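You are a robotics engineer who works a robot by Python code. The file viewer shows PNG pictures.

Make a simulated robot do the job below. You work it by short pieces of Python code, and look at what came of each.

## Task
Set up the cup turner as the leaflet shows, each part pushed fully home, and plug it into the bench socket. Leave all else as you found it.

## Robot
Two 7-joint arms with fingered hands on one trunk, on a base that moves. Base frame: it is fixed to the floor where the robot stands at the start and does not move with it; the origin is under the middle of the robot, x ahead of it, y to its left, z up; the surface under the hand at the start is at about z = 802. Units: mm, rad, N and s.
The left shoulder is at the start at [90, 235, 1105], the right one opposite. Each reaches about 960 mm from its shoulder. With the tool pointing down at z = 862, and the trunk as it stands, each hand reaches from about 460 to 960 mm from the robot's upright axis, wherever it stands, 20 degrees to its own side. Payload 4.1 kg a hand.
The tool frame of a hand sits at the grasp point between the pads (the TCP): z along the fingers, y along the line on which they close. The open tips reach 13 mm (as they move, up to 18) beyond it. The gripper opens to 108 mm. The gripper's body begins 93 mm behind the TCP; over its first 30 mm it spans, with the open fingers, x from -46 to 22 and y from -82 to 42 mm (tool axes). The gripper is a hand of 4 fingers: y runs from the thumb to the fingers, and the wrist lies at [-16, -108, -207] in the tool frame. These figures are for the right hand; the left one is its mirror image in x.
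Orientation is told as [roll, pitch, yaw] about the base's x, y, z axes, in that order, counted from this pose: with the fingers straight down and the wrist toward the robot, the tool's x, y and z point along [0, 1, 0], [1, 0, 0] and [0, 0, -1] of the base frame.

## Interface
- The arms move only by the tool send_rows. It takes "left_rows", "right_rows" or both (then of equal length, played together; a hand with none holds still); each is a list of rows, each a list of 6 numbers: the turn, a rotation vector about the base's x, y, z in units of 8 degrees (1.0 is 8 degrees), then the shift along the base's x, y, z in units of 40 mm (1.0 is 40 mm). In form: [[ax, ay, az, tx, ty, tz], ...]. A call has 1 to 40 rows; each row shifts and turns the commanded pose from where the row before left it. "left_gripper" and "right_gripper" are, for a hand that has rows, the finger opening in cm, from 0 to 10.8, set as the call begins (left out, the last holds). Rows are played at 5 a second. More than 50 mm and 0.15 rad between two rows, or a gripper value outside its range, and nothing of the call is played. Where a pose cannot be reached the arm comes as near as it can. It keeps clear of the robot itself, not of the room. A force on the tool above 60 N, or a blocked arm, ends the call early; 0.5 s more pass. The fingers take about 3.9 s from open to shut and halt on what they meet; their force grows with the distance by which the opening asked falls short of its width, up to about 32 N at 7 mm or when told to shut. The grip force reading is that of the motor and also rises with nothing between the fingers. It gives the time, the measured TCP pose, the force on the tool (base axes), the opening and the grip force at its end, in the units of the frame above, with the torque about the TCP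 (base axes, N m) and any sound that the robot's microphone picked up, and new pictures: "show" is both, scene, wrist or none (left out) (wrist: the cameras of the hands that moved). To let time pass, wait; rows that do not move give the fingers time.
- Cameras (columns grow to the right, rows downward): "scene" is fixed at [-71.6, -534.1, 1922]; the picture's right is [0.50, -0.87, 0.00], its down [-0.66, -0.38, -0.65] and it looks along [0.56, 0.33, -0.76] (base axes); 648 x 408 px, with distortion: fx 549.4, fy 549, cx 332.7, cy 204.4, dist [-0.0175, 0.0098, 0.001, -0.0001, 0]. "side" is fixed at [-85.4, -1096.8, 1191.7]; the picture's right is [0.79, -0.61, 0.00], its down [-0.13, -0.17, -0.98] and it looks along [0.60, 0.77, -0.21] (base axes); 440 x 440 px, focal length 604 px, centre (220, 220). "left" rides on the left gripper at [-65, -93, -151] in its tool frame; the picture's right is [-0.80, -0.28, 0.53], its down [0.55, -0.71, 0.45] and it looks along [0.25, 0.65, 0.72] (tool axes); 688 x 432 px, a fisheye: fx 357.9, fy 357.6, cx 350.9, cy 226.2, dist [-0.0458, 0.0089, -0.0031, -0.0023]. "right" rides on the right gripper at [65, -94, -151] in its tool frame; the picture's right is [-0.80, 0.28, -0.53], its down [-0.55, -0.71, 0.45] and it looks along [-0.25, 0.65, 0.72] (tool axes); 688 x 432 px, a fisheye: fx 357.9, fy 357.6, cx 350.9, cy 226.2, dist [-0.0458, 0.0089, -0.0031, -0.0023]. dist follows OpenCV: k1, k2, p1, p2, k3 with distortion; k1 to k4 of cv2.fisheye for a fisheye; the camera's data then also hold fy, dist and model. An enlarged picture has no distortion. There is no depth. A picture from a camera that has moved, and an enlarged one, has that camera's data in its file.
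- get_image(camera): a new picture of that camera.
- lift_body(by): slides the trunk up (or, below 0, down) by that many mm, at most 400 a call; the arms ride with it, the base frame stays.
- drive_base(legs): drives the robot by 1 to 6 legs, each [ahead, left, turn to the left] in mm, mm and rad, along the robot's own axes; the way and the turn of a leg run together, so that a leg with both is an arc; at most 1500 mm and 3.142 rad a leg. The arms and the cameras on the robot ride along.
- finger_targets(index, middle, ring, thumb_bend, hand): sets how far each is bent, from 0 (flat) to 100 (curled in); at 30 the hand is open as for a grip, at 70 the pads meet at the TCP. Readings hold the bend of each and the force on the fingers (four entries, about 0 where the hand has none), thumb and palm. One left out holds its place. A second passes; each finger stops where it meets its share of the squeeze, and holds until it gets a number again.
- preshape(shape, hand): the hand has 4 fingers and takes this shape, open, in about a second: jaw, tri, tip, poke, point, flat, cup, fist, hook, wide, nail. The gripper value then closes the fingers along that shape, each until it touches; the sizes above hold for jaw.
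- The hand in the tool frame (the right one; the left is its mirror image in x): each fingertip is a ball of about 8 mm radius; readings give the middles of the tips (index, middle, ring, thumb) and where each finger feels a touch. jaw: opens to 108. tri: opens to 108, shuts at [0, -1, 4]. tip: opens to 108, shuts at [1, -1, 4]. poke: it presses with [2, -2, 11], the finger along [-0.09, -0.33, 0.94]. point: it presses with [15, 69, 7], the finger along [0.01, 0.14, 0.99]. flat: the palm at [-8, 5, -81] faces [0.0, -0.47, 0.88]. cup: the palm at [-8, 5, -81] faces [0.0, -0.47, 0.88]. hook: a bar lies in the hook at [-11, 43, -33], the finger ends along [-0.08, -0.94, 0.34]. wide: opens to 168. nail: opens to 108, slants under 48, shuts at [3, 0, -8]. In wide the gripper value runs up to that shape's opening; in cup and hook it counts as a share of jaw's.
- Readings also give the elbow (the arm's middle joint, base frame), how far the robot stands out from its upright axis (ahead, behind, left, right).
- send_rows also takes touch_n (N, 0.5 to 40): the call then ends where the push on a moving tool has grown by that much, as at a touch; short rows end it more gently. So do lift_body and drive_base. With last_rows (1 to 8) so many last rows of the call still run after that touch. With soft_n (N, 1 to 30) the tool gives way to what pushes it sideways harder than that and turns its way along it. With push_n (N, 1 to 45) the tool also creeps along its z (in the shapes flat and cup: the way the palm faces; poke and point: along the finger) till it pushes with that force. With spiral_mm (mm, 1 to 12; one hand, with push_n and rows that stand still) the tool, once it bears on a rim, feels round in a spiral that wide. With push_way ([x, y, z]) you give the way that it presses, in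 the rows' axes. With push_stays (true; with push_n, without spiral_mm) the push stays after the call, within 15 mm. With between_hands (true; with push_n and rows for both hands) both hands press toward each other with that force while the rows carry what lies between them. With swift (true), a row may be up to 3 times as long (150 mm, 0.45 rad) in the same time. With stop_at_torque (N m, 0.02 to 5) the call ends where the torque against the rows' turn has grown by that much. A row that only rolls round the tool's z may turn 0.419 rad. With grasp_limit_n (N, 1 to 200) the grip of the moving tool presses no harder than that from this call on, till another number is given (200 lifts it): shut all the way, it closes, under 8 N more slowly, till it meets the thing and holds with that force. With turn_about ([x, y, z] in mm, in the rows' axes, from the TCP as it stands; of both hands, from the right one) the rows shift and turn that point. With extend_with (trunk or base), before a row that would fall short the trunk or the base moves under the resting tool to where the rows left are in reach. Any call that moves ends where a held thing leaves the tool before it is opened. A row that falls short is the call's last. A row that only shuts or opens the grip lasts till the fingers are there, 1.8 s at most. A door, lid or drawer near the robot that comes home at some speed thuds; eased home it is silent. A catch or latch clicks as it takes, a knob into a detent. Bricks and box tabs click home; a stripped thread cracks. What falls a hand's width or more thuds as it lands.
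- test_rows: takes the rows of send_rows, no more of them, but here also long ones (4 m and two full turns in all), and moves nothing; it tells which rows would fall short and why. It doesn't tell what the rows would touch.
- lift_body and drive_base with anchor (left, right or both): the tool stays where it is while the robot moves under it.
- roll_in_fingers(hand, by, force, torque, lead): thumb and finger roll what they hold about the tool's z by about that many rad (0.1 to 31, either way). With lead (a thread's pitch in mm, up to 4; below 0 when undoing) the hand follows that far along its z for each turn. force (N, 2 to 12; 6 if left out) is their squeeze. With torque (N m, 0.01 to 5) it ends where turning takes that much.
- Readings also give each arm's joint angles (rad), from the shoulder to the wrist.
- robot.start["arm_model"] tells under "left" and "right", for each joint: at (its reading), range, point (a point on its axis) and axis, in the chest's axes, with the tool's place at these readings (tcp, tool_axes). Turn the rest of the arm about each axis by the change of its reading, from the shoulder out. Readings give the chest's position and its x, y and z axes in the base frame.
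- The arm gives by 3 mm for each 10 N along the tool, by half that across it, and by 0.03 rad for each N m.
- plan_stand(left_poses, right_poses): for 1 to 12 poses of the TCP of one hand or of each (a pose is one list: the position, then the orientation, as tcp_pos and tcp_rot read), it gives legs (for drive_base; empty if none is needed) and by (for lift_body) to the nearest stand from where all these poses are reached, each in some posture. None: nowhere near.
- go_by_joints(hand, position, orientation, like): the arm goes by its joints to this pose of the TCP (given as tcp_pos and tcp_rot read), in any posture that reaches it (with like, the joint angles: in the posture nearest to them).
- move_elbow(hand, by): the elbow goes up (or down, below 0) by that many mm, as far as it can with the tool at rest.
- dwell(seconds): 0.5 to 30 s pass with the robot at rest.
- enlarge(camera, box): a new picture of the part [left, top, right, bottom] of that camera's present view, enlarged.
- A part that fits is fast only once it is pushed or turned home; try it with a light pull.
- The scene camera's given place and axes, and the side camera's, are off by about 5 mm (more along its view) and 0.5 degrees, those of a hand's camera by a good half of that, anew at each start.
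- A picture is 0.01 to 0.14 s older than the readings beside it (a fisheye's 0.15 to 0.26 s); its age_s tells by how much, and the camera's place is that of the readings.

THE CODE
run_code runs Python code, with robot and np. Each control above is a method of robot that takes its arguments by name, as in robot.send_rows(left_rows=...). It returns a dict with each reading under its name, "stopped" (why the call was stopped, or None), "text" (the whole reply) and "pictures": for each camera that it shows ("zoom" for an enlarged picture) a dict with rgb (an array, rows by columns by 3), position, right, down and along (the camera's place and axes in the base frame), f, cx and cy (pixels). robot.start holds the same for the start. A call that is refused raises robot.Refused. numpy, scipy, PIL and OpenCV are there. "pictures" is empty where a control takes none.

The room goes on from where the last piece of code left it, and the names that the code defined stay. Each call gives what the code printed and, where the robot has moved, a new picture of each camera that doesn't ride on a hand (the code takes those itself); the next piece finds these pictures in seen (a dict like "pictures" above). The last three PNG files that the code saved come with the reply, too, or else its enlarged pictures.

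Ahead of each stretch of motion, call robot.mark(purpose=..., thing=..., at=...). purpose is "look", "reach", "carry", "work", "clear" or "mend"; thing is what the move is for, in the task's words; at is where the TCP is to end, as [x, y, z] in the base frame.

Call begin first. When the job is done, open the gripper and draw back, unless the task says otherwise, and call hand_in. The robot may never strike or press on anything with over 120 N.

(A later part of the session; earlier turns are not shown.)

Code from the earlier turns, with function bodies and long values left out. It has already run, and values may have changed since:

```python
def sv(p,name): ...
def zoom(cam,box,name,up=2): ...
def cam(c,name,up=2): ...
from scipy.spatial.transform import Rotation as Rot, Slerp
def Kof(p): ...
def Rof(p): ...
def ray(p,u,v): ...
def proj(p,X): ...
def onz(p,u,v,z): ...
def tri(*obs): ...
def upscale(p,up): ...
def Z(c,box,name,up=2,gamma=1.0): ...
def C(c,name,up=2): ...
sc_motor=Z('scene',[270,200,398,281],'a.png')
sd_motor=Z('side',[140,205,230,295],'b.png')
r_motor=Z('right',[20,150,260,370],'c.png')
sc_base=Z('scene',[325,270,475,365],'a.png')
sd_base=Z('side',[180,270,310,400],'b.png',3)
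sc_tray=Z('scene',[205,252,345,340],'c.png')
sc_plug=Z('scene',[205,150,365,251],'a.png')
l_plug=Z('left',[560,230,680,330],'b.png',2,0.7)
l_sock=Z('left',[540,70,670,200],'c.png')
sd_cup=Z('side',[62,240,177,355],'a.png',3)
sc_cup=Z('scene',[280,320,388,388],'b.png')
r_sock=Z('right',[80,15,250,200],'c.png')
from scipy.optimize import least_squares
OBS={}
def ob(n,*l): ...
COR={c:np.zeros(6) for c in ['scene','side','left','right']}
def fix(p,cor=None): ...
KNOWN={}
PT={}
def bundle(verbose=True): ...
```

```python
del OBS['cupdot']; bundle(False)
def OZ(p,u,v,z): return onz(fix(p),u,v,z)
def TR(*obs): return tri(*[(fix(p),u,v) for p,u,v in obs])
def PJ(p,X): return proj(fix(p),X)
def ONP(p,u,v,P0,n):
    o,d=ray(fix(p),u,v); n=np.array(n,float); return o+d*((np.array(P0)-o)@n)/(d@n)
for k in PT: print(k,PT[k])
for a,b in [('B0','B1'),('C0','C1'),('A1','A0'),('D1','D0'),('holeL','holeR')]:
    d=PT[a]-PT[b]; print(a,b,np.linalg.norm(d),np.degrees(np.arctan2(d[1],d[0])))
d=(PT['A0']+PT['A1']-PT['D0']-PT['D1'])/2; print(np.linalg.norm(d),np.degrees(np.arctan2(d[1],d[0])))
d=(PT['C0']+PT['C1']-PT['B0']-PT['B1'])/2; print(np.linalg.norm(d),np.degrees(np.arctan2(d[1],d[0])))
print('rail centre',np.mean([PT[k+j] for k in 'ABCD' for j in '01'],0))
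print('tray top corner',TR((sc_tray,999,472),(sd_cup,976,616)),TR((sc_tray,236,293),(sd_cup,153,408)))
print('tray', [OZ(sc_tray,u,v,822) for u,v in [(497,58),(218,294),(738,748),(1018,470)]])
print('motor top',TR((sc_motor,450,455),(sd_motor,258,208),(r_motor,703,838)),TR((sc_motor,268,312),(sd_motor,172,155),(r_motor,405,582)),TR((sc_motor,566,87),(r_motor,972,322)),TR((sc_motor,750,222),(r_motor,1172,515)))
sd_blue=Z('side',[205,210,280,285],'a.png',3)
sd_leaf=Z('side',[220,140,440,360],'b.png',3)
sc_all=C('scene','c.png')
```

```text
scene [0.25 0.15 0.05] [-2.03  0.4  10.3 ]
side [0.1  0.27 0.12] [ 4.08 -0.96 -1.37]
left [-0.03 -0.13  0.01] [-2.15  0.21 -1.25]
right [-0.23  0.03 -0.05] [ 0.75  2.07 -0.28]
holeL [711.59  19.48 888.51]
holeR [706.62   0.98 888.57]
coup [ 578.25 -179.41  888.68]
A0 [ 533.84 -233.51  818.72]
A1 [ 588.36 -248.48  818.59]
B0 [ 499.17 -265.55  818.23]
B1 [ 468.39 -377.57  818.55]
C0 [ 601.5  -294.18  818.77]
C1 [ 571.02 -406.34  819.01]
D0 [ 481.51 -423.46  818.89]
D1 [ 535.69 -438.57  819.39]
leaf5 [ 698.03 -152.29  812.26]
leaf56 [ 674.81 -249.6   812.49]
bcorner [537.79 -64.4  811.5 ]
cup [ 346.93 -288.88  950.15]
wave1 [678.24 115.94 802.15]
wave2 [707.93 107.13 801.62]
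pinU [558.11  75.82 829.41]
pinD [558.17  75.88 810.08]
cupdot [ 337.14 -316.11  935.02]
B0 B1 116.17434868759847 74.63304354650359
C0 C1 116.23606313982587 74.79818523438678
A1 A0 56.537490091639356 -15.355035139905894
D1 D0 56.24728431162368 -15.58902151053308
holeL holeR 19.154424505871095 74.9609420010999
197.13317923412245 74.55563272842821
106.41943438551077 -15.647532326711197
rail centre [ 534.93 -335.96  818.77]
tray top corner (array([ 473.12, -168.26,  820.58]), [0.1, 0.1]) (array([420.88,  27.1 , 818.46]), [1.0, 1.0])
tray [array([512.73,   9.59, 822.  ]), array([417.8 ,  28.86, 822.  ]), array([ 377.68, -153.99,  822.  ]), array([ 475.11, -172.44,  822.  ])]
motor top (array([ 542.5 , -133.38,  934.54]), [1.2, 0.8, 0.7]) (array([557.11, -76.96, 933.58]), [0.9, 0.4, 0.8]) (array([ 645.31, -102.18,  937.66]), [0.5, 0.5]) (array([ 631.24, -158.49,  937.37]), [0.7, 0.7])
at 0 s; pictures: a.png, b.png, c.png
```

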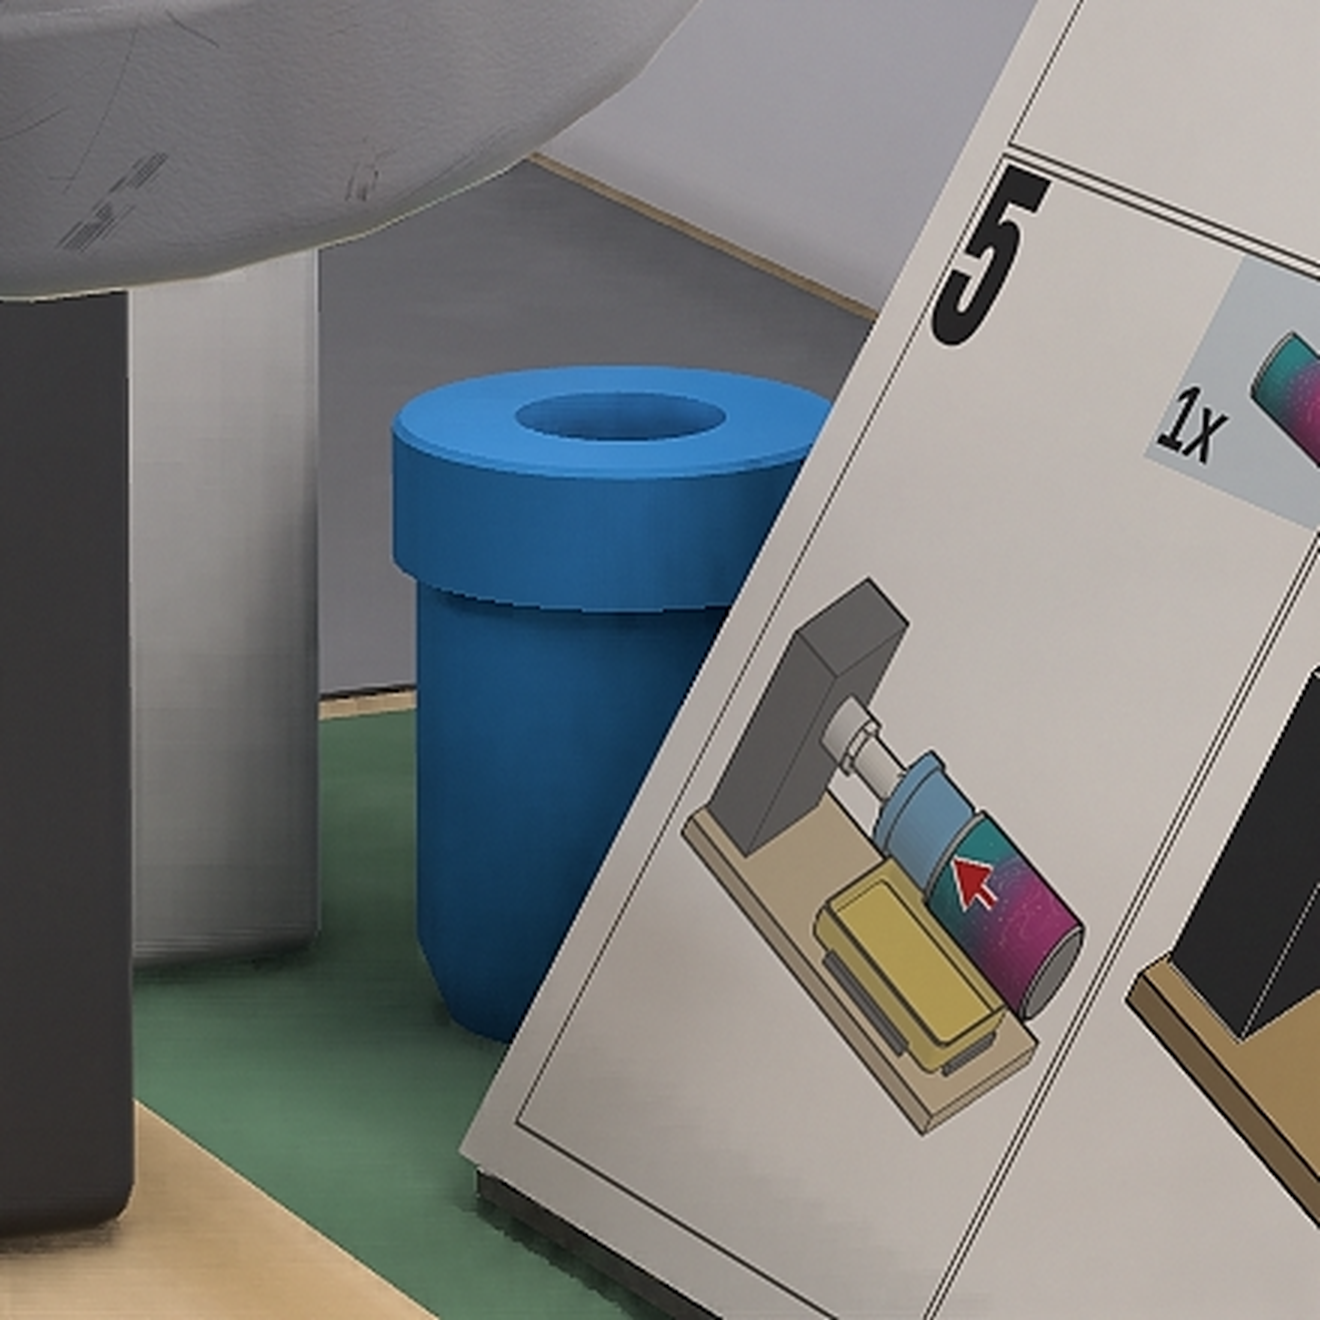

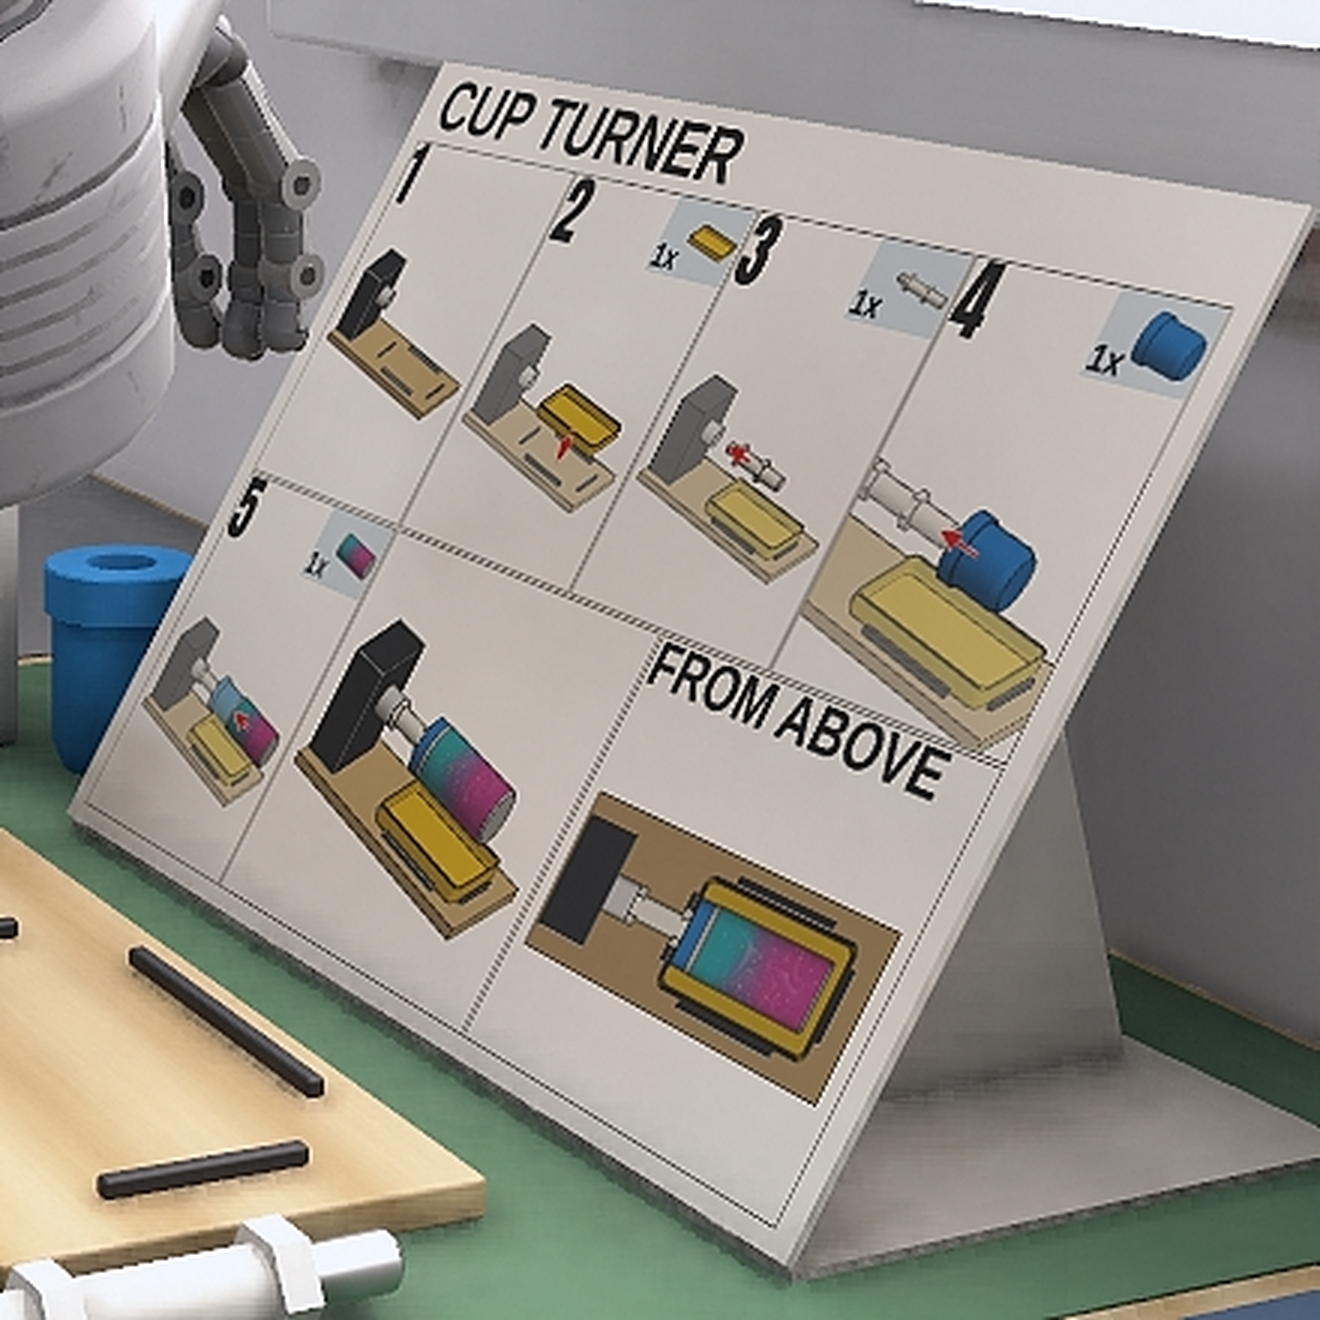

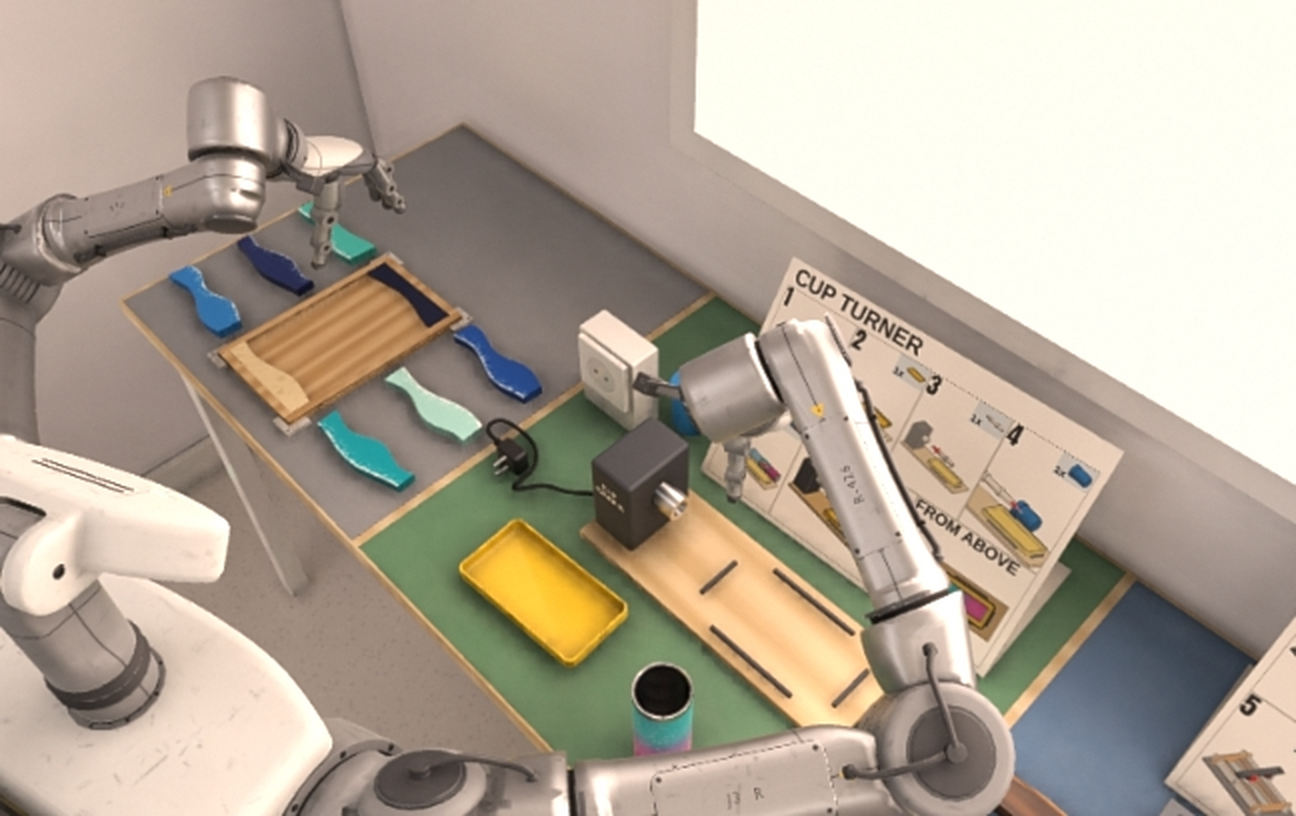

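```python
ob('blue',(sd_blue,621,416),(r_sock,1153,1002))
ob('leaf5top',(sd_blue,1003,154),(l_sock,1191,66))
ob('leafTL',(sd_leaf,443,62),(sc_all,793,257))
ob('leafTR',(sd_leaf,1311,205),(sc_all,1123,452))
bundle(False)
for k in ['blue','leaf5top','leafTL','leafTR','coup','holeL','holeR','cup']: print(k,PT[k],TR(*OBS[k])[1])
print('leaf BR',TR((sd_leaf,783,1262),(sc_all,982,674)),'BL',TR((sd_blue,460,1152),(sc_motor,811,352)))
def size(p,X,px): 
    q=fix(p); return px*((np.array(X)-q['position'])@q['along'])/q['f']
b=PT['blue']
print('blue flange d',size(sd_blue,b,2*(621-391)),'body d',size(sd_blue,b,2*(621-415)),'hole',size(sd_blue,b,726-516),'flange h',size(sd_blue,b,611-472)/0.97)
c=PT['cup']; print('cup d',size(sc_cup,c,799-429),size(sc_cup,c,781-446), 'bottom',OZ(sd_cup,655,1245,802))
c=PT['coup']; print('coupling',size(sd_motor,c,525-368)/.975,size(sd_motor,c,498-396)/.975)
# shaft
for n,(u,v) in dict(h1a=(475,1050),h1b=(541,1040),h2a=(868,968),h2b=(925,958)).items(): print(n,OZ(sd_base,u,v,802))
for z in (816,817,818):
    print(z,[OZ(sd_base,u,v,z) for u,v in [(124,1002),(498,981),(566,969),(895,898),(956,888),(1070,812)]])
s=OZ(sd_base,700,885,817); print('shaft d',size(sd_base,s,963-812)*.98,'metal',size(sd_base,OZ(sd_base,1000,825,817),112))
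print('base corners',OZ(sd_base,402,825,813),OZ(sd_base,1229,674,813),OZ(sd_base,1229,740,802))
print('socket',TR((sc_plug,903,270),(r_sock,738,748),(l_sock,775,585)),TR((sc_plug,1001,198),(r_sock,955,700),(l_sock,637,474)),TR((sc_plug,689,108),(r_sock,292,303),(l_sock,187,832)),TR((sc_plug,787,44),(r_sock,565,298),(l_sock,101,720)))
print('table edge',OZ(sc_all,358,543,802),OZ(sc_all,540,750,802),OZ(sc_all,122,301,802),OZ(sc_all,712,293,802),OZ(sc_all,1133,577,802))
print('plug top',TR((sc_plug,438,645),(l_plug,775,618)),TR((sc_plug,470,616),(l_plug,700,527)),TR((sc_plug,358,590),(l_plug,533,668)),TR((sc_plug,398,563),(l_plug,465,585)))
print('pinbase',TR((sc_plug,385,639),(l_plug,653,676)),'relief',TR((sc_plug,347,570),(l_plug,370,665)))
sc_plug2=Z('scene',[225,203,305,254],'a.png',2,0.7)
r_hand=Z('right',[280,180,520,430],'b.png',2,0.8)
sd_lh=Z('side',[0,10,150,160],'c.png',3,0.8)
```

```text
scene [0.27 0.17 0.04] [-2.38  0.7  11.41]
side [0.11 0.27 0.27] [ 4.4  -1.03 -2.61]
left [-0.03 -0.13 -0.01] [-2.13  0.2  -1.26]
right [-0.24  0.04 -0.05] [ 0.72  1.97 -0.3 ]
blue [763.19 -93.53 879.17] [0.1, 0.1]
leaf5top [ 761.91 -166.69  925.47] [0.1, 0.1]
leafTL [ 842.64 -177.11 1066.59] [0.4, 0.4]
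leafTR [ 745.35 -584.96 1066.45] [0.1, 0.1]
coup [ 578.31 -179.42  888.95] [0.2, 0.1, 0.2]
holeL [711.63  19.43 888.56] [0.1, 0.2, 0.1]
holeR [706.66   0.94 888.62] [0.2, 0.1, 0.2]
cup [ 346.96 -288.88  950.72] [0.2, 0.2]
leaf BR (array([ 601.9 , -548.53,  805.64]), [0.8, 0.8]) BL (array([ 696.7 , -142.86,  806.65]), [0.1, 0.1])
blue flange d 58.46145701665515 body d 52.36113106709114 hole 26.688926029342568 flange h 18.211883741181236
cup d 58.486877420229575 52.95433496155921 bottom [ 332.29 -315.45  802.  ]
coupling 31.942805062817467 20.752650422976952
h1a [ 410.15 -485.38  802.  ]
h1b [ 419.26 -488.74  802.  ]
h2a [ 470.18 -500.43  802.  ]
h2b [ 478.76 -503.14  802.  ]
816 [array([ 363.96, -466.43,  816.  ]), array([ 407.92, -493.25,  816.  ]), array([ 417.58, -496.21,  816.  ]), array([ 468.38, -507.82,  816.  ]), array([ 477.37, -510.8 ,  816.  ]), array([ 507.99, -502.37,  816.  ])]
817 [array([ 362.78, -468.12,  817.  ]), array([ 406.61, -494.86,  817.  ]), array([ 416.26, -497.82,  817.  ]), array([ 466.92, -509.39,  817.  ]), array([ 475.88, -512.37,  817.  ]), array([ 506.43, -503.96,  817.  ])]
818 [array([ 361.59, -469.8 ,  818.  ]), array([ 405.31, -496.47,  818.  ]), array([ 414.93, -499.42,  818.  ]), array([ 465.45, -510.97,  818.  ]), array([ 474.4 , -513.93,  818.  ]), array([ 504.86, -505.54,  818.  ])]
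shaft d 20.99526111022721 metal 16.2431357035476
base corners [ 432.97 -439.84  813.  ] [ 567.69 -476.21  813.  ] [ 567.95 -476.33  802.  ]
socket (array([707.5 , -39.39, 933.87]), [0.5, 0.5, 0.0]) (array([746.92, -50.15, 934.36]), [0.5, 0.5, 0.7]) (array([732.41,  53.34, 934.03]), [0.2, 0.1, 0.2]) (array([772.44,  42.86, 933.69]), [0.6, 1.0, 0.9])
table edge [394.4 163.3 802. ] [ 287.89 -174.32  802.  ] [549.66 742.02 802.  ] [995.71   1.33 802.  ] [ 815.   -662.45  802.  ]
plug top (array([576.6 ,  53.07, 834.27]), [1.7, 1.7]) (array([592.13,  50.3 , 834.86]), [0.2, 0.2]) (array([583.34,  86.26, 835.07]), [0.0, 0.0]) (array([600.04,  83.02, 832.78]), [0.1, 0.1])
pinbase (array([575.72,  71.61, 828.02]), [0.1, 0.1]) relief (array([596.85, 101.68, 821.45]), [0.4, 0.4])
at 0 s; pictures: a.png, b.png, c.png
```

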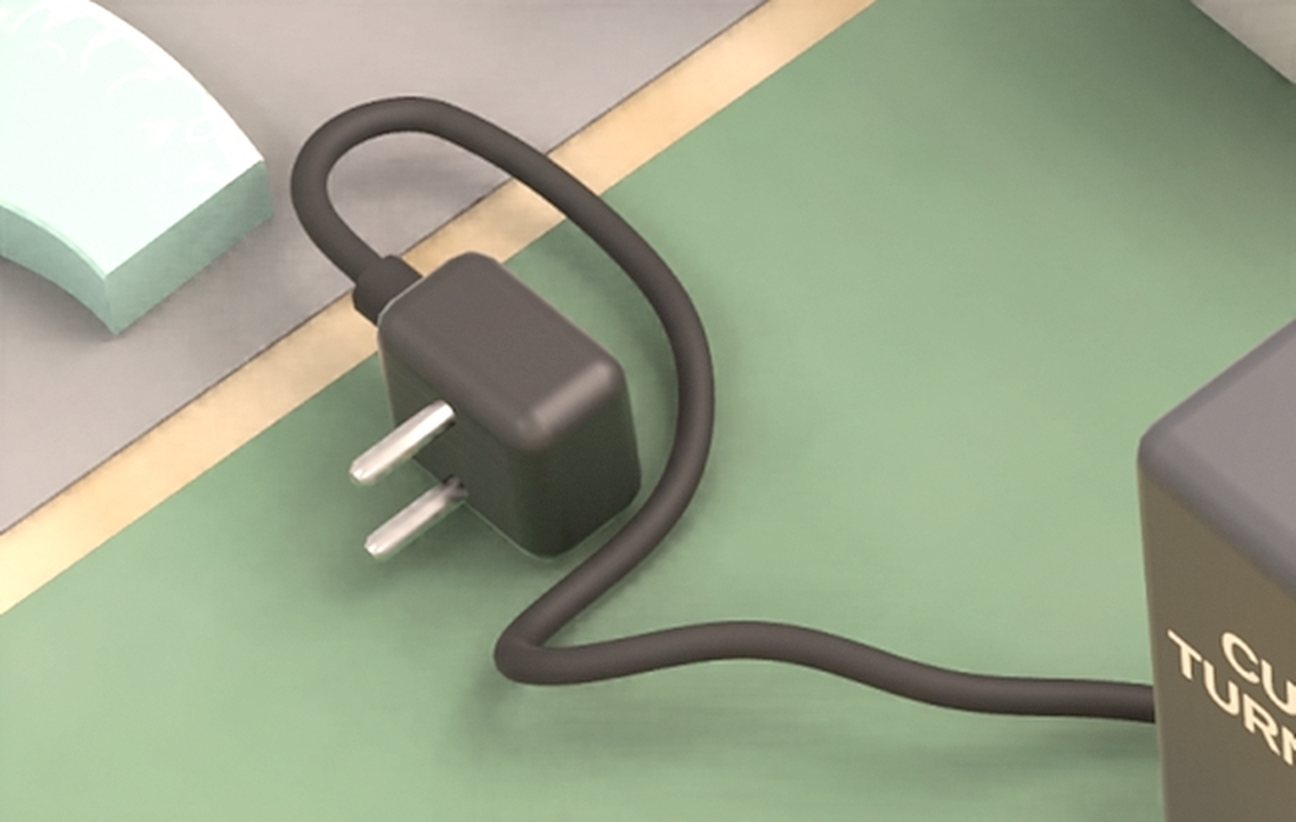

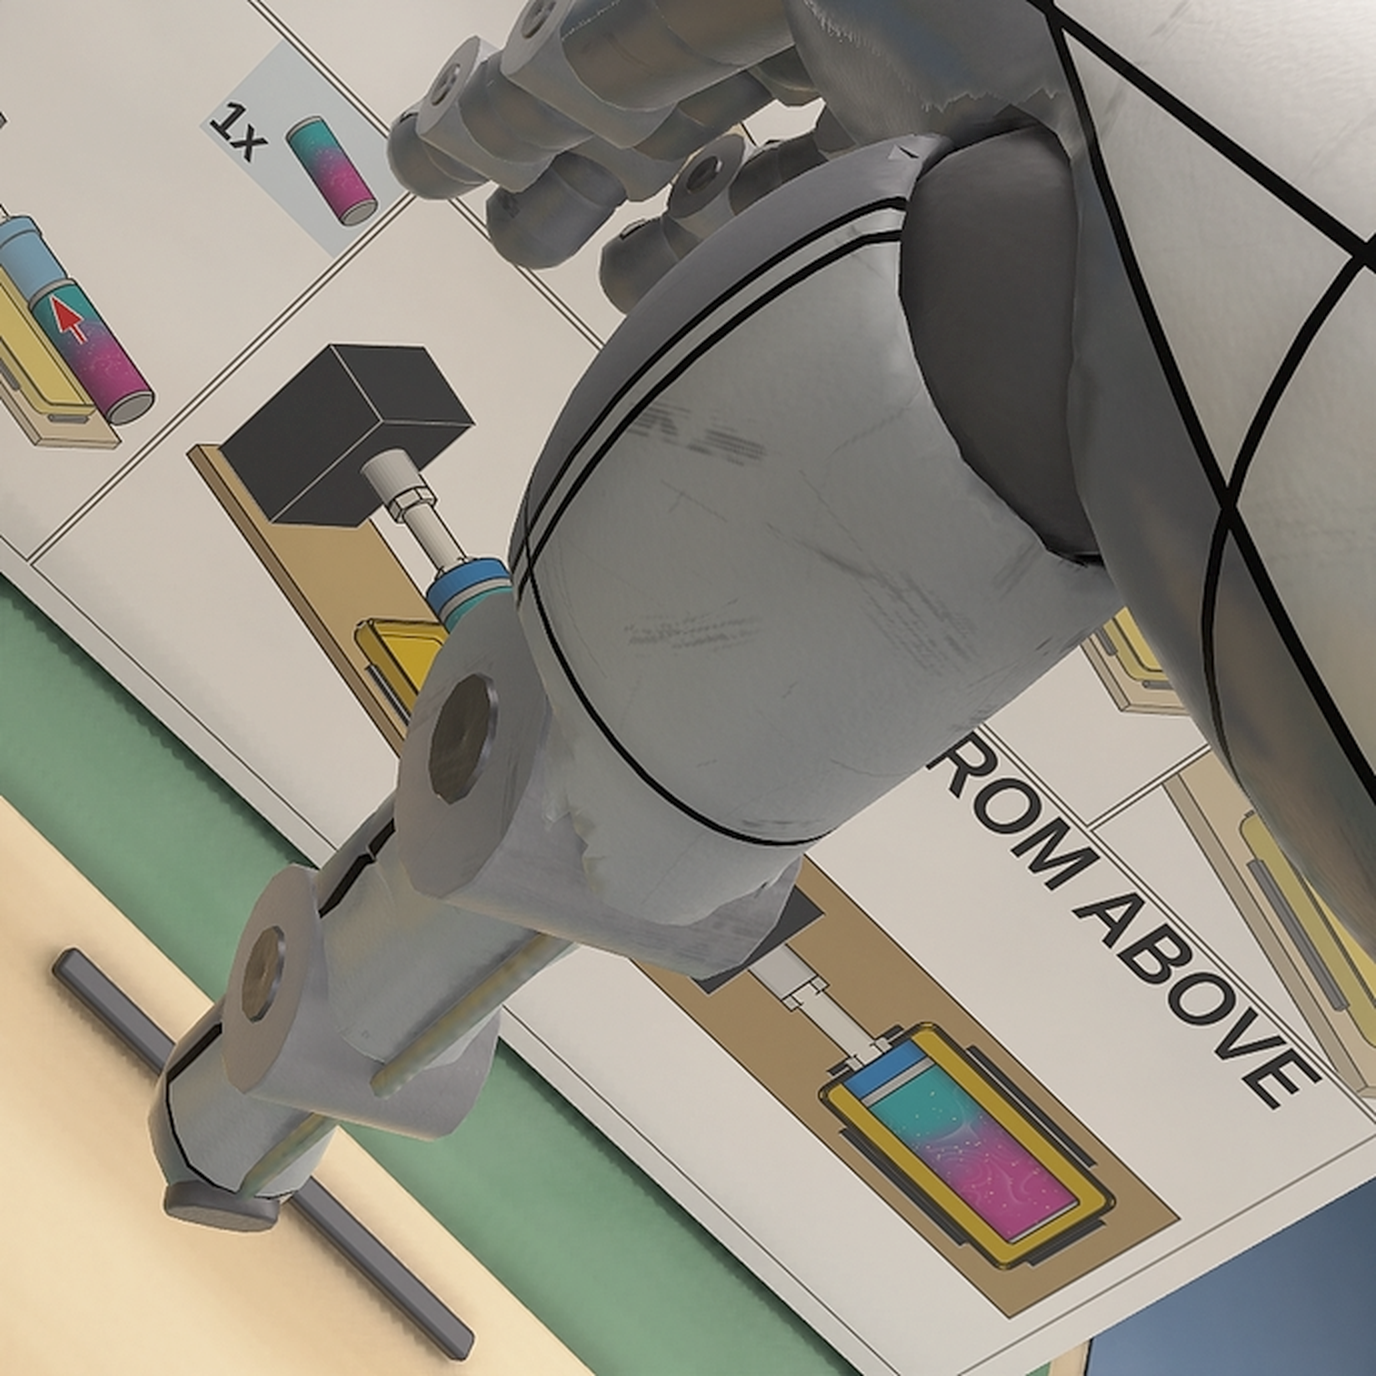

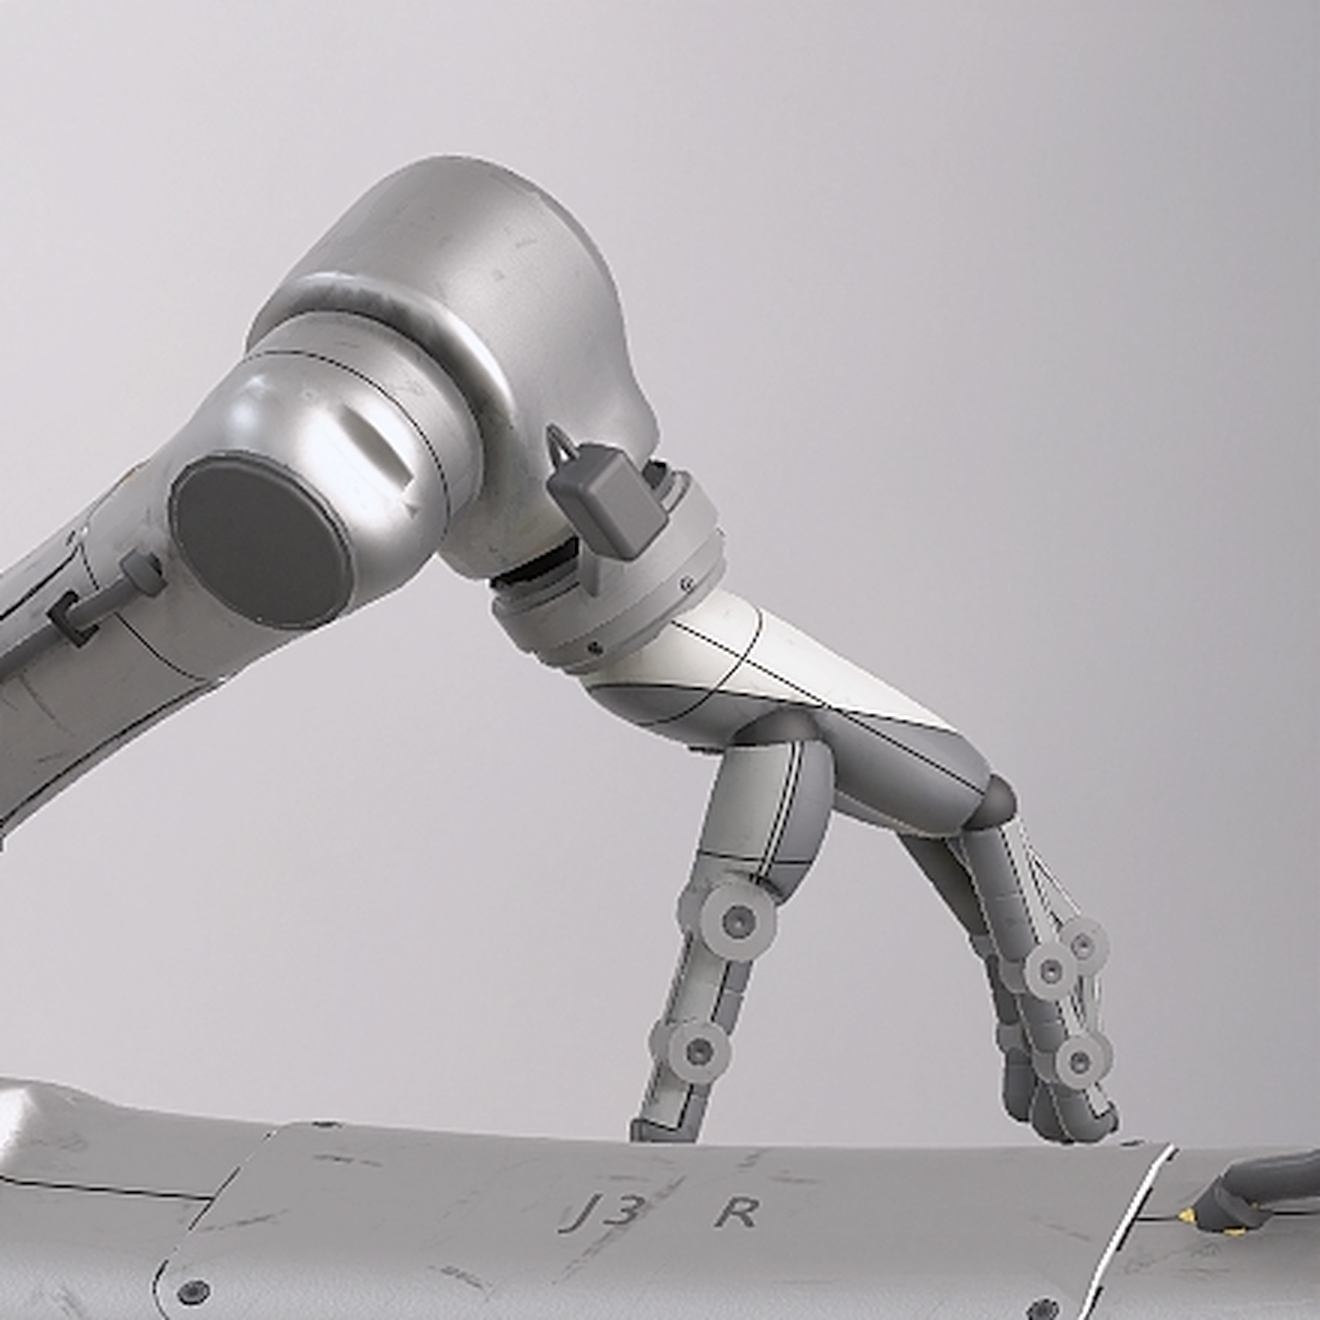

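```python
AM=robot.start['arm_model']; S=robot.start
R0=np.array([[0,1,0],[1,0,0],[0,0,-1.]]).T
def rpy2R(r): return Rot.from_euler('xyz',r).as_matrix()@R0
def R2rpy(R): return Rot.from_matrix(R@R0.T).as_euler('xyz')
def unit(v): v=np.array(v,float); return v/np.linalg.norm(v)
def rot(ax,deg): return Rot.from_rotvec(unit(ax)*np.radians(deg)).as_matrix()
ez=np.array([0,0,1.]); ANG=74.65
ea=np.array([np.cos(np.radians(ANG)),np.sin(np.radians(ANG)),0]); eb=np.cross(ea,ez)
def yawR(d): return rot(ez,d)@R0
def rod(k,t):
    K=np.array([[0,-k[2],k[1]],[k[2],0,-k[0]],[-k[1],k[0],0]]); return np.eye(3)+np.sin(t)*K+(1-np.cos(t))*K@K
AMn={h:dict(at=np.array(m['at']),P=np.array(m['point']),A=np.array([unit(a) for a in m['axis']]),tcp=np.array(m['tcp']),T=np.array(m['tool_axes']).T,rng=np.array(m['range'])) for h,m in AM.items()}
def chest(S_=None):
    S_=S_ or S; return np.array(S_['chest position']),np.array(S_['chest axes']).T
def fk(h,q,ch=None):
    m=AMn[h]; t,R=ch or chest(); t=t.copy(); P=[];A=[]
    for i in range(7):
        p=R@m['P'][i]+t; a=R@m['A'][i]; P.append(p);A.append(a)
        Q=rod(a,q[i]-m['at'][i]); R=Q@R; t=Q@(t-p)+p
    return R@m['tcp']+t,R@m['T'],np.array(P),np.array(A)
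def ik(h,p,R,q0,ch=None,it=100):
    q=np.array(q0,float); rg=AMn[h]['rng']
    for k in range(it):
        t,T,P,A=fk(h,q,ch); e=np.r_[(p-t)/300,Rot.from_matrix(R@T.T).as_rotvec()]
        if np.linalg.norm(e)<1e-4: break
        J=np.r_[np.cross(A,t-P).T/300,A.T]; free=np.ones(7)
        for _ in range(3):
            Jf=J*free; dq=Jf.T@np.linalg.solve(Jf@Jf.T+1e-3*np.eye(6),e)
            bad=((q>=rg[:,1]-1e-6)&(dq>0))|((q<=rg[:,0]+1e-6)&(dq<0))
            if not bad.any(): break
            free[bad]=0
        dq*=min(1,0.3/max(1e-9,np.abs(dq).max())); q=np.clip(q+dq,rg[:,0],rg[:,1])
    return q,np.linalg.norm(e)
def margin(h,q): rg=AMn[h]['rng']; return np.minimum(q-rg[:,0],rg[:,1]-q).min()
def pose(h): return np.array(S[h+'_tcp_pos'],float),rpy2R(S[h+'_tcp_rot'])
for h in ('left','right'):
    t,T,P,A=fk(h,S[h+'_joint angles']); print(t,S[h+'_tcp_pos'],R2rpy(T)); print(P); print((P[5]-t)@T,(P[6]-t)@T,A[6]@T)
def rowto(p0,Ra,p1,Rb): return list(np.r_[np.degrees(Rot.from_matrix(Rb@Ra.T).as_rotvec())/8,(np.array(p1)-p0)/40])
def testp(h,wps):
    p,R=pose(h); rows=[]
    for p1,R1 in wps: rows.append(rowto(p,R,p1,R1)); p,R=np.array(p1,float),R1
    r=robot.test_rows(**{h+'_rows':rows}); return r
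r=testp('right',[([446,-72,1000],yawR(-12)),([446,-72,820],yawR(-12)),([446,-72,870],yawR(-12)),([535,-336,870],yawR(-15)),([535,-336,832],yawR(-15)),([535,-336,900],yawR(-15)),([445,-488,900],yawR(-104)),([445,-488,820],yawR(-104))]); print(r)
```

```text
[ 612.66  273.21 1084.59] [616.5, 273.6, 1081.2] [-0. -0. -0.]
[[  70.7   165.7  1092.13]
 [  90.75  235.3  1104.75]
 [ 156.67  329.39 1104.48]
 [ 333.35  532.87 1118.44]
 [ 392.05  453.88 1168.12]
 [ 503.87  289.59 1291.16]
 [ 537.08  289.54 1247.31]]
[  16.23 -108.22 -206.89] [  16.22  -75.13 -162.95] [ 0.  -0.6 -0.8]
[ 612.32 -245.83 1003.69] [615.4, -245.5, 1001.4] [ 0. -0.  0.]
[[  70.7  -165.7  1092.13]
 [  90.35 -235.6  1103.96]
 [ 157.7  -328.55 1099.06]
 [ 338.34 -529.03 1100.95]
 [ 420.07 -471.03 1146.95]
 [ 503.42 -262.14 1210.31]
 [ 536.65 -262.04 1166.48]]
[ -16.2  -108.27 -206.97] [ -16.13  -75.17 -163.04] [0.  0.6 0.8]
{'stopped': None, 'text': 'every row is in reach\nright fingertips at the last pose, as now bent (base frame): [[438.0, -550.0, 817.0], [419.0, -546.0, 817.0], [402.0, -542.0, 821.0], [452.0, -428.0, 819.0]]', 'every row is in reach': '', 'right fingertips at the last pose, as now bent (base frame)': [[438.0, -550.0, 817.0], [419.0, -546.0, 817.0], [402.0, -542.0, 821.0], [452.0, -428.0, 819.0]], 'pictures': {}}
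at 0 s; pictures: scene, side
```

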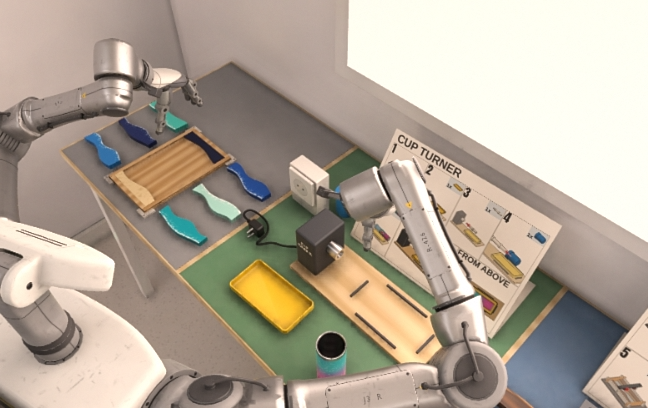

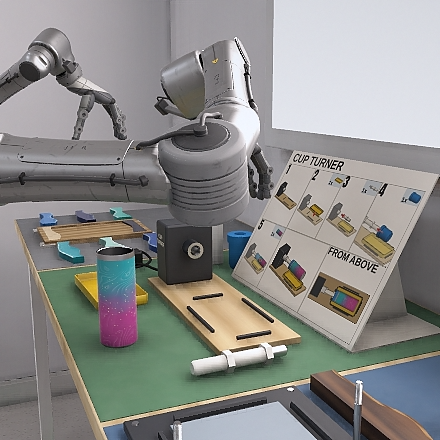

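```python
def family(h,p,R,q0,ch=None,step=0.08,n=60):
    q,e=ik(h,np.array(p,float),R,q0,ch,200)
    if e>2e-3: return []
    out=[q]; rg=AMn[h]['rng']
    for sgn in (1,-1):
        qq=q.copy(); prev=None
        for k in range(n):
            t,T,P,A=fk(h,qq,ch); J=np.r_[np.cross(A,t-P).T/300,A.T]; nv=np.linalg.svd(J)[2][-1]
            if prev is None: nv=nv*sgn*np.sign(nv[np.argmax(np.abs(nv))])
            elif nv@prev<0: nv=-nv
            prev=nv; qn=qq+step*nv
            if (qn<rg[:,0]).any() or (qn>rg[:,1]).any(): break
            qq,e=ik(h,np.array(p,float),R,qn,ch,20)
            if e>2e-3: break
            out=out+[qq] if sgn>0 else [qq]+out
    return out
def show(h,p,R,q0=None,ch=None,k=4,name=''):
    F=family(h,p,R,S[h+'_joint angles'] if q0 is None else q0,ch)
    print(name,h,np.round(p),'n',len(F))
    if not F: return None
    best=max(range(len(F)),key=lambda i:margin(h,F[i]))
    for i in sorted(set(list(np.linspace(0,len(F)-1,k).astype(int))+[best])):
        t,T,P,A=fk(h,F[i],ch); print('   ',F[i],'m %.2f'%margin(h,F[i]),'elb',P[3].round(),'wr',P[5].round())
    return F[best]
def chz(dz,dx=0,dy=0,dth=0):
    t,R=chest(); return t+np.array([dx,dy,dz]),rot(ez,dth)@R
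show('right',*pose('right'),name='start')
for dz in (0,150,300):
    print('--- trunk',dz)
    show('right',[446,-72,820],yawR(-12),ch=chz(dz),name='tray')
    q=show('right',[535,-336,832],yawR(-15),ch=chz(dz),name='place')
    show('right',[445,-488,820],yawR(-104),q0=q,ch=chz(dz),name='shaft')
    show('left',[446,-72,820],yawR(-12),ch=chz(dz),name='tray')
    show('left',[535,-336,832],yawR(-15),ch=chz(dz),name='place')
```

```text
elb [ 296. -502. 1299.] wr [ 507. -262. 1208.]
    [ 1.85  1.35 -1.66  1.86 -1.72  1.04 -2.16] m 0.66 elb [ 302. -516. 1267.] wr [ 507. -262. 1208.]
    [ 1.22  1.23 -0.78  1.86 -1.93  1.47 -2.28] m 0.54 elb [ 332. -534. 1132.] wr [ 507. -262. 1208.]
    [ 0.9   0.76 -0.07  1.89 -2.36  1.98 -2.62] m 0.02 elb [ 376. -454.  969.] wr [ 507. -262. 1208.]
--- trunk 0
tray right [446 -72 820] n 53
    [ 2.74 -0.39 -2.52  2.34 -2.78  0.47  0.87] m 0.01 elb [ 213.   94. 1296.] wr [ 337.  -65. 1027.]
    [ 2.46  0.09 -2.4   2.25 -2.16  0.68 -0.14] m 0.16 elb [ 337.  -53. 1360.] wr [ 337.  -65. 1027.]
    [ 2.32  0.28 -2.29  2.25 -2.1   0.87 -0.36] m 0.26 elb [ 382. -127. 1351.] wr [ 337.  -65. 1027.]
    [ 1.88  0.62 -1.87  2.27 -2.12  1.38 -0.77] m 0.24 elb [ 450. -289. 1245.] wr [ 337.  -65. 1027.]
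    [ 1.12  0.67 -1.07  2.31 -2.4   2.   -1.36] m 0.00 elb [ 428. -385.  998.] wr [ 337.  -65. 1027.]
place right [ 535 -336  832] n 60
    [ 2.14  1.19 -2.55  2.14 -2.31  0.71 -1.17] m 0.02 elb [ 318. -468. 1320.] wr [ 426. -324. 1039.]
    [ 1.36  1.5  -1.51  2.14 -2.21  1.08 -1.69] m 0.37 elb [ 257. -574. 1179.] wr [ 426. -324. 1039.]
    [ 0.56  1.29 -0.47  2.13 -2.27  1.44 -2.04] m 0.38 elb [ 224. -588. 1022.] wr [ 426. -324. 1039.]
    [ 0.5   1.23 -0.36  2.14 -2.3   1.5  -2.1 ] m 0.38 elb [ 221. -583.  996.] wr [ 426. -324. 1039.]
    [ 0.33  0.41  0.35  2.22 -2.84  1.99 -2.94] m 0.02 elb [ 230. -391.  775.] wr [ 426. -324. 1039.]
shaft right [ 445 -488  820] n 32
    [ 2.02  1.34 -2.56  1.93 -1.69  1.28 -0.52] m 0.01 elb [ 291. -517. 1280.] wr [ 456. -379. 1027.]
    [ 1.71  1.49 -2.1   1.94 -1.81  1.52 -0.56] m 0.47 elb [ 260. -560. 1225.] wr [ 456. -379. 1027.]
    [ 1.62  1.51 -1.98  1.95 -1.83  1.57 -0.57] m 0.44 elb [ 254. -567. 1213.] wr [ 456. -379. 1027.]
    [ 1.15  1.54 -1.37  1.96 -1.92  1.77 -0.64] m 0.24 elb [ 232. -589. 1155.] wr [ 456. -379. 1027.]
    [ 0.66  1.44 -0.72  1.96 -2.07  2.   -0.76] m 0.01 elb [ 212. -600. 1077.] wr [ 456. -379. 1027.]
tray left [446 -72 820] n 36
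    [ 0.96  0.3  -1.26  2.31  0.4  -1.99  1.56] m 0.01 elb [408. 272. 891.] wr [ 344.  -34. 1027.]
    [ 1.42  0.46 -1.62  2.36  0.66 -1.66  2.02] m 0.15 elb [ 471.  281. 1064.] wr [ 344.  -34. 1027.]
    [ 1.96  0.4  -2.06  2.36  0.71 -1.19  2.47] m 0.15 elb [ 452.  202. 1249.] wr [ 344.  -34. 1027.]
    [ 2.26  0.24 -2.32  2.34  0.61 -0.88  2.8 ] m 0.17 elb [ 394.  117. 1329.] wr [ 344.  -34. 1027.]
    [ 2.39  0.14 -2.42  2.32  0.51 -0.74  2.99] m 0.01 elb [ 360.   75. 1350.] wr [ 344.  -34. 1027.]
place left [ 535 -336  832] n 41
    [ 1.11 -0.39 -0.97  1.21  0.19 -1.65  1.15] m 0.01 elb [348.  15. 924.] wr [ 435. -292. 1039.]
    [ 1.53 -0.15 -1.41  1.34  0.78 -1.44  1.61] m 0.25 elb [ 424.   50. 1048.] wr [ 435. -292. 1039.]
    [ 1.8  -0.11 -1.67  1.38  1.05 -1.19  1.81] m 0.29 elb [ 423.   37. 1136.] wr [ 435. -292. 1039.]
    [ 2.04 -0.14 -1.89  1.4   1.27 -0.94  1.94] m 0.26 elb [ 393.    7. 1203.] wr [ 435. -292. 1039.]
    [ 2.52 -0.4  -2.32  1.39  1.88 -0.37  1.93] m 0.00 elb [ 264.  -87. 1256.] wr [ 435. -292. 1039.]
--- trunk 150
tray right [446 -72 820] n 40
    [ 0.77  0.61 -1.15  2.18 -2.84  1.82 -1.53] m 0.02 elb [ 354. -401. 1027.] wr [ 337.  -65. 1027.]
    [ 1.3   0.58 -1.72  2.12 -2.55  1.59 -0.96] m 0.32 elb [ 453. -339. 1180.] wr [ 337.  -65. 1027.]
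    [ 1.68  0.36 -2.12  2.08 -2.39  1.31 -0.54] m 0.43 elb [ 476. -220. 1288.] wr [ 337.  -65. 1027.]
    [ 1.78  0.26 -2.22  2.07 -2.36  1.21 -0.41] m 0.34 elb [ 469. -175. 1313.] wr [ 337.  -65. 1027.]
    [ 2.13 -0.26 -2.56  2.06 -2.37  0.8   0.22] m 0.01 elb [ 372.   20. 1348.] wr [ 337.  -65. 1027.]
place right [ 535 -336  832] n 55
    [ 1.78  0.88 -2.55  2.03 -2.76  0.8  -0.61] m 0.02 elb [ 420. -406. 1364.] wr [ 426. -324. 1039.]
    [ 1.18  1.28 -1.67  2.02 -2.57  0.98 -1.42] m 0.29 elb [ 310. -551. 1255.] wr [ 426. -324. 1039.]
    [ 0.78  1.29 -1.16  2.01 -2.55  1.09 -1.69] m 0.31 elb [ 261. -574. 1187.] wr [ 426. -324. 1039.]
    [ 0.41  1.15 -0.65  2.01 -2.58  1.22 -1.99] m 0.29 elb [ 210. -571. 1102.] wr [ 426. -324. 1039.]
    [ 0.07  0.47  0.13  2.04 -2.85  1.51 -2.8 ] m 0.02 elb [ 131. -414.  905.] wr [ 426. -324. 1039.]
shaft right [ 445 -488  820] n 38
    [ 1.64  1.08 -2.52  1.75 -1.77  1.03 -0.3 ] m 0.04 elb [ 378. -480. 1334.] wr [ 456. -379. 1027.]
    [ 1.26  1.3  -1.9   1.77 -1.98  1.39 -0.43] m 0.62 elb [ 309. -551. 1270.] wr [ 456. -379. 1027.]
    [ 1.22  1.31 -1.84  1.78 -2.    1.42 -0.44] m 0.59 elb [ 303. -555. 1264.] wr [ 456. -379. 1027.]
    [ 0.71  1.32 -1.13  1.8  -2.2   1.7  -0.61] m 0.31 elb [ 243. -582. 1184.] wr [ 456. -379. 1027.]
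    [ 0.28  1.08 -0.42  1.84 -2.55  2.   -0.93] m 0.00 elb [ 181. -566. 1070.] wr [ 456. -379. 1027.]
tray left [446 -72 820] n 56
    [-0.13 -0.39 -0.74  1.89 -0.6  -1.41  0.29] m 0.01 elb [ 55.  74. 896.] wr [ 344.  -34. 1027.]
    [ 0.47  0.19 -1.22  2.01 -0.1  -1.69  1.16] m 0.31 elb [260. 270. 906.] wr [ 344.  -34. 1027.]
    [ 1.04  0.38 -1.72  2.09  0.26 -1.59  1.86] m 0.42 elb [ 417.  296. 1061.] wr [ 344.  -34. 1027.]
    [ 1.21  0.38 -1.87  2.11  0.34 -1.51  2.05] m 0.40 elb [ 447.  277. 1118.] wr [ 344.  -34. 1027.]
    [ 1.96 -0.01 -2.49  2.1   0.42 -0.97  2.98] m 0.02 elb [ 433.   69. 1339.] wr [ 344.  -34. 1027.]
place left [ 535 -336  832] n 28
    [ 0.96 -0.39 -1.2   0.98  0.14 -1.34  1.27] m 0.01 elb [ 321.   27. 1028.] wr [ 435. -292. 1039.]
    [ 1.25 -0.27 -1.56  1.08  0.55 -1.25  1.59] m 0.13 elb [ 381.   40. 1096.] wr [ 435. -292. 1039.]
    [ 1.43 -0.25 -1.76  1.13  0.76 -1.14  1.76] m 0.15 elb [ 398.   30. 1147.] wr [ 435. -292. 1039.]
    [ 1.58 -0.27 -1.92  1.15  0.91 -1.03  1.89] m 0.13 elb [ 399.   14. 1189.] wr [ 435. -292. 1039.]
    [ 1.91 -0.39 -2.26  1.18  1.24 -0.69  2.13] m 0.01 elb [ 362.  -42. 1263.] wr [ 435. -292. 1039.]
--- trunk 300
tray right [446 -72 820] n 21
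    [ 1.58 -0.09 -2.54  1.71 -2.44  1.03 -0.15] m 0.03 elb [ 439.  -83. 1344.] wr [ 337.  -65. 1027.]
    [ 1.44  0.13 -2.32  1.73 -2.54  1.19 -0.42] m 0.24 elb [ 460. -172. 1319.] wr [ 337.  -65. 1027.]
    [ 1.39  0.2  -2.25  1.74 -2.58  1.24 -0.51] m 0.28 elb [ 461. -201. 1307.] wr [ 337.  -65. 1027.]
    [ 1.24  0.35 -2.04  1.77 -2.69  1.34 -0.74] m 0.18 elb [ 449. -267. 1270.] wr [ 337.  -65. 1027.]
    [ 0.99  0.49 -1.74  1.81 -2.84  1.45 -1.06] m 0.02 elb [ 405. -340. 1209.] wr [ 337.  -65. 1027.]
place right [ 535 -336  832] n 30
    [ 1.12  0.98 -1.95  1.72 -2.86  0.86 -1.05] m 0.00 elb [ 370. -487. 1327.] wr [ 426. -324. 1039.]
    [ 0.79  1.07 -1.46  1.72 -2.82  0.91 -1.44] m 0.04 elb [ 300. -530. 1272.] wr [ 426. -324. 1039.]
    [ 0.52  1.04 -1.07  1.72 -2.82  0.95 -1.73] m 0.05 elb [ 245. -540. 1221.] wr [ 426. -324. 1039.]
    [ 0.41  1.   -0.91  1.71 -2.82  0.96 -1.86] m 0.04 elb [ 221. -537. 1197.] wr [ 426. -324. 1039.]
    [ 0.12  0.75 -0.39  1.71 -2.86  1.03 -2.32] m 0.00 elb [ 143. -490. 1109.] wr [ 426. -324. 1039.]
shaft right [ 445 -488  820] n 38
    [ 1.32  0.81 -2.52  1.4  -1.74  0.84 -0.24] m 0.04 elb [ 417. -432. 1352.] wr [ 456. -379. 1027.]
    [ 0.99  1.05 -1.85  1.43 -2.09  1.23 -0.4 ] m 0.71 elb [ 336. -515. 1306.] wr [ 456. -379. 1027.]
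    [ 0.95  1.06 -1.79  1.44 -2.11  1.25 -0.41] m 0.75 elb [ 328. -519. 1301.] wr [ 456. -379. 1027.]
    [ 0.56  1.06 -1.15  1.47 -2.4   1.52 -0.63] m 0.46 elb [ 252. -543. 1234.] wr [ 456. -379. 1027.]
    [ 0.19  0.84 -0.44  1.54 -2.83  1.76 -1.  ] m 0.03 elb [ 167. -511. 1137.] wr [ 456. -379. 1027.]
tray left [446 -72 820] n 50
    [-0.21 -0.37 -0.6   1.53 -0.63 -0.95  0.37] m 0.03 elb [  31.   84. 1043.] wr [ 344.  -34. 1027.]
    [ 0.25  0.14 -1.19  1.62 -0.3  -1.26  1.14] m 0.54 elb [ 181.  260. 1024.] wr [ 344.  -34. 1027.]
    [ 0.83  0.3  -1.83  1.7   0.04 -1.31  1.87] m 0.70 elb [ 363.  286. 1137.] wr [ 344.  -34. 1027.]
    [ 0.87  0.29 -1.87  1.7   0.06 -1.3   1.92] m 0.70 elb [ 373.  281. 1147.] wr [ 344.  -34. 1027.]
    [ 1.49 -0.03 -2.54  1.74  0.33 -1.05  2.79] m 0.03 elb [ 445.  114. 1316.] wr [ 344.  -34. 1027.]
place left [ 535 -336  832] n 0
at 0 s; pictures: none, as the robot has not moved
```

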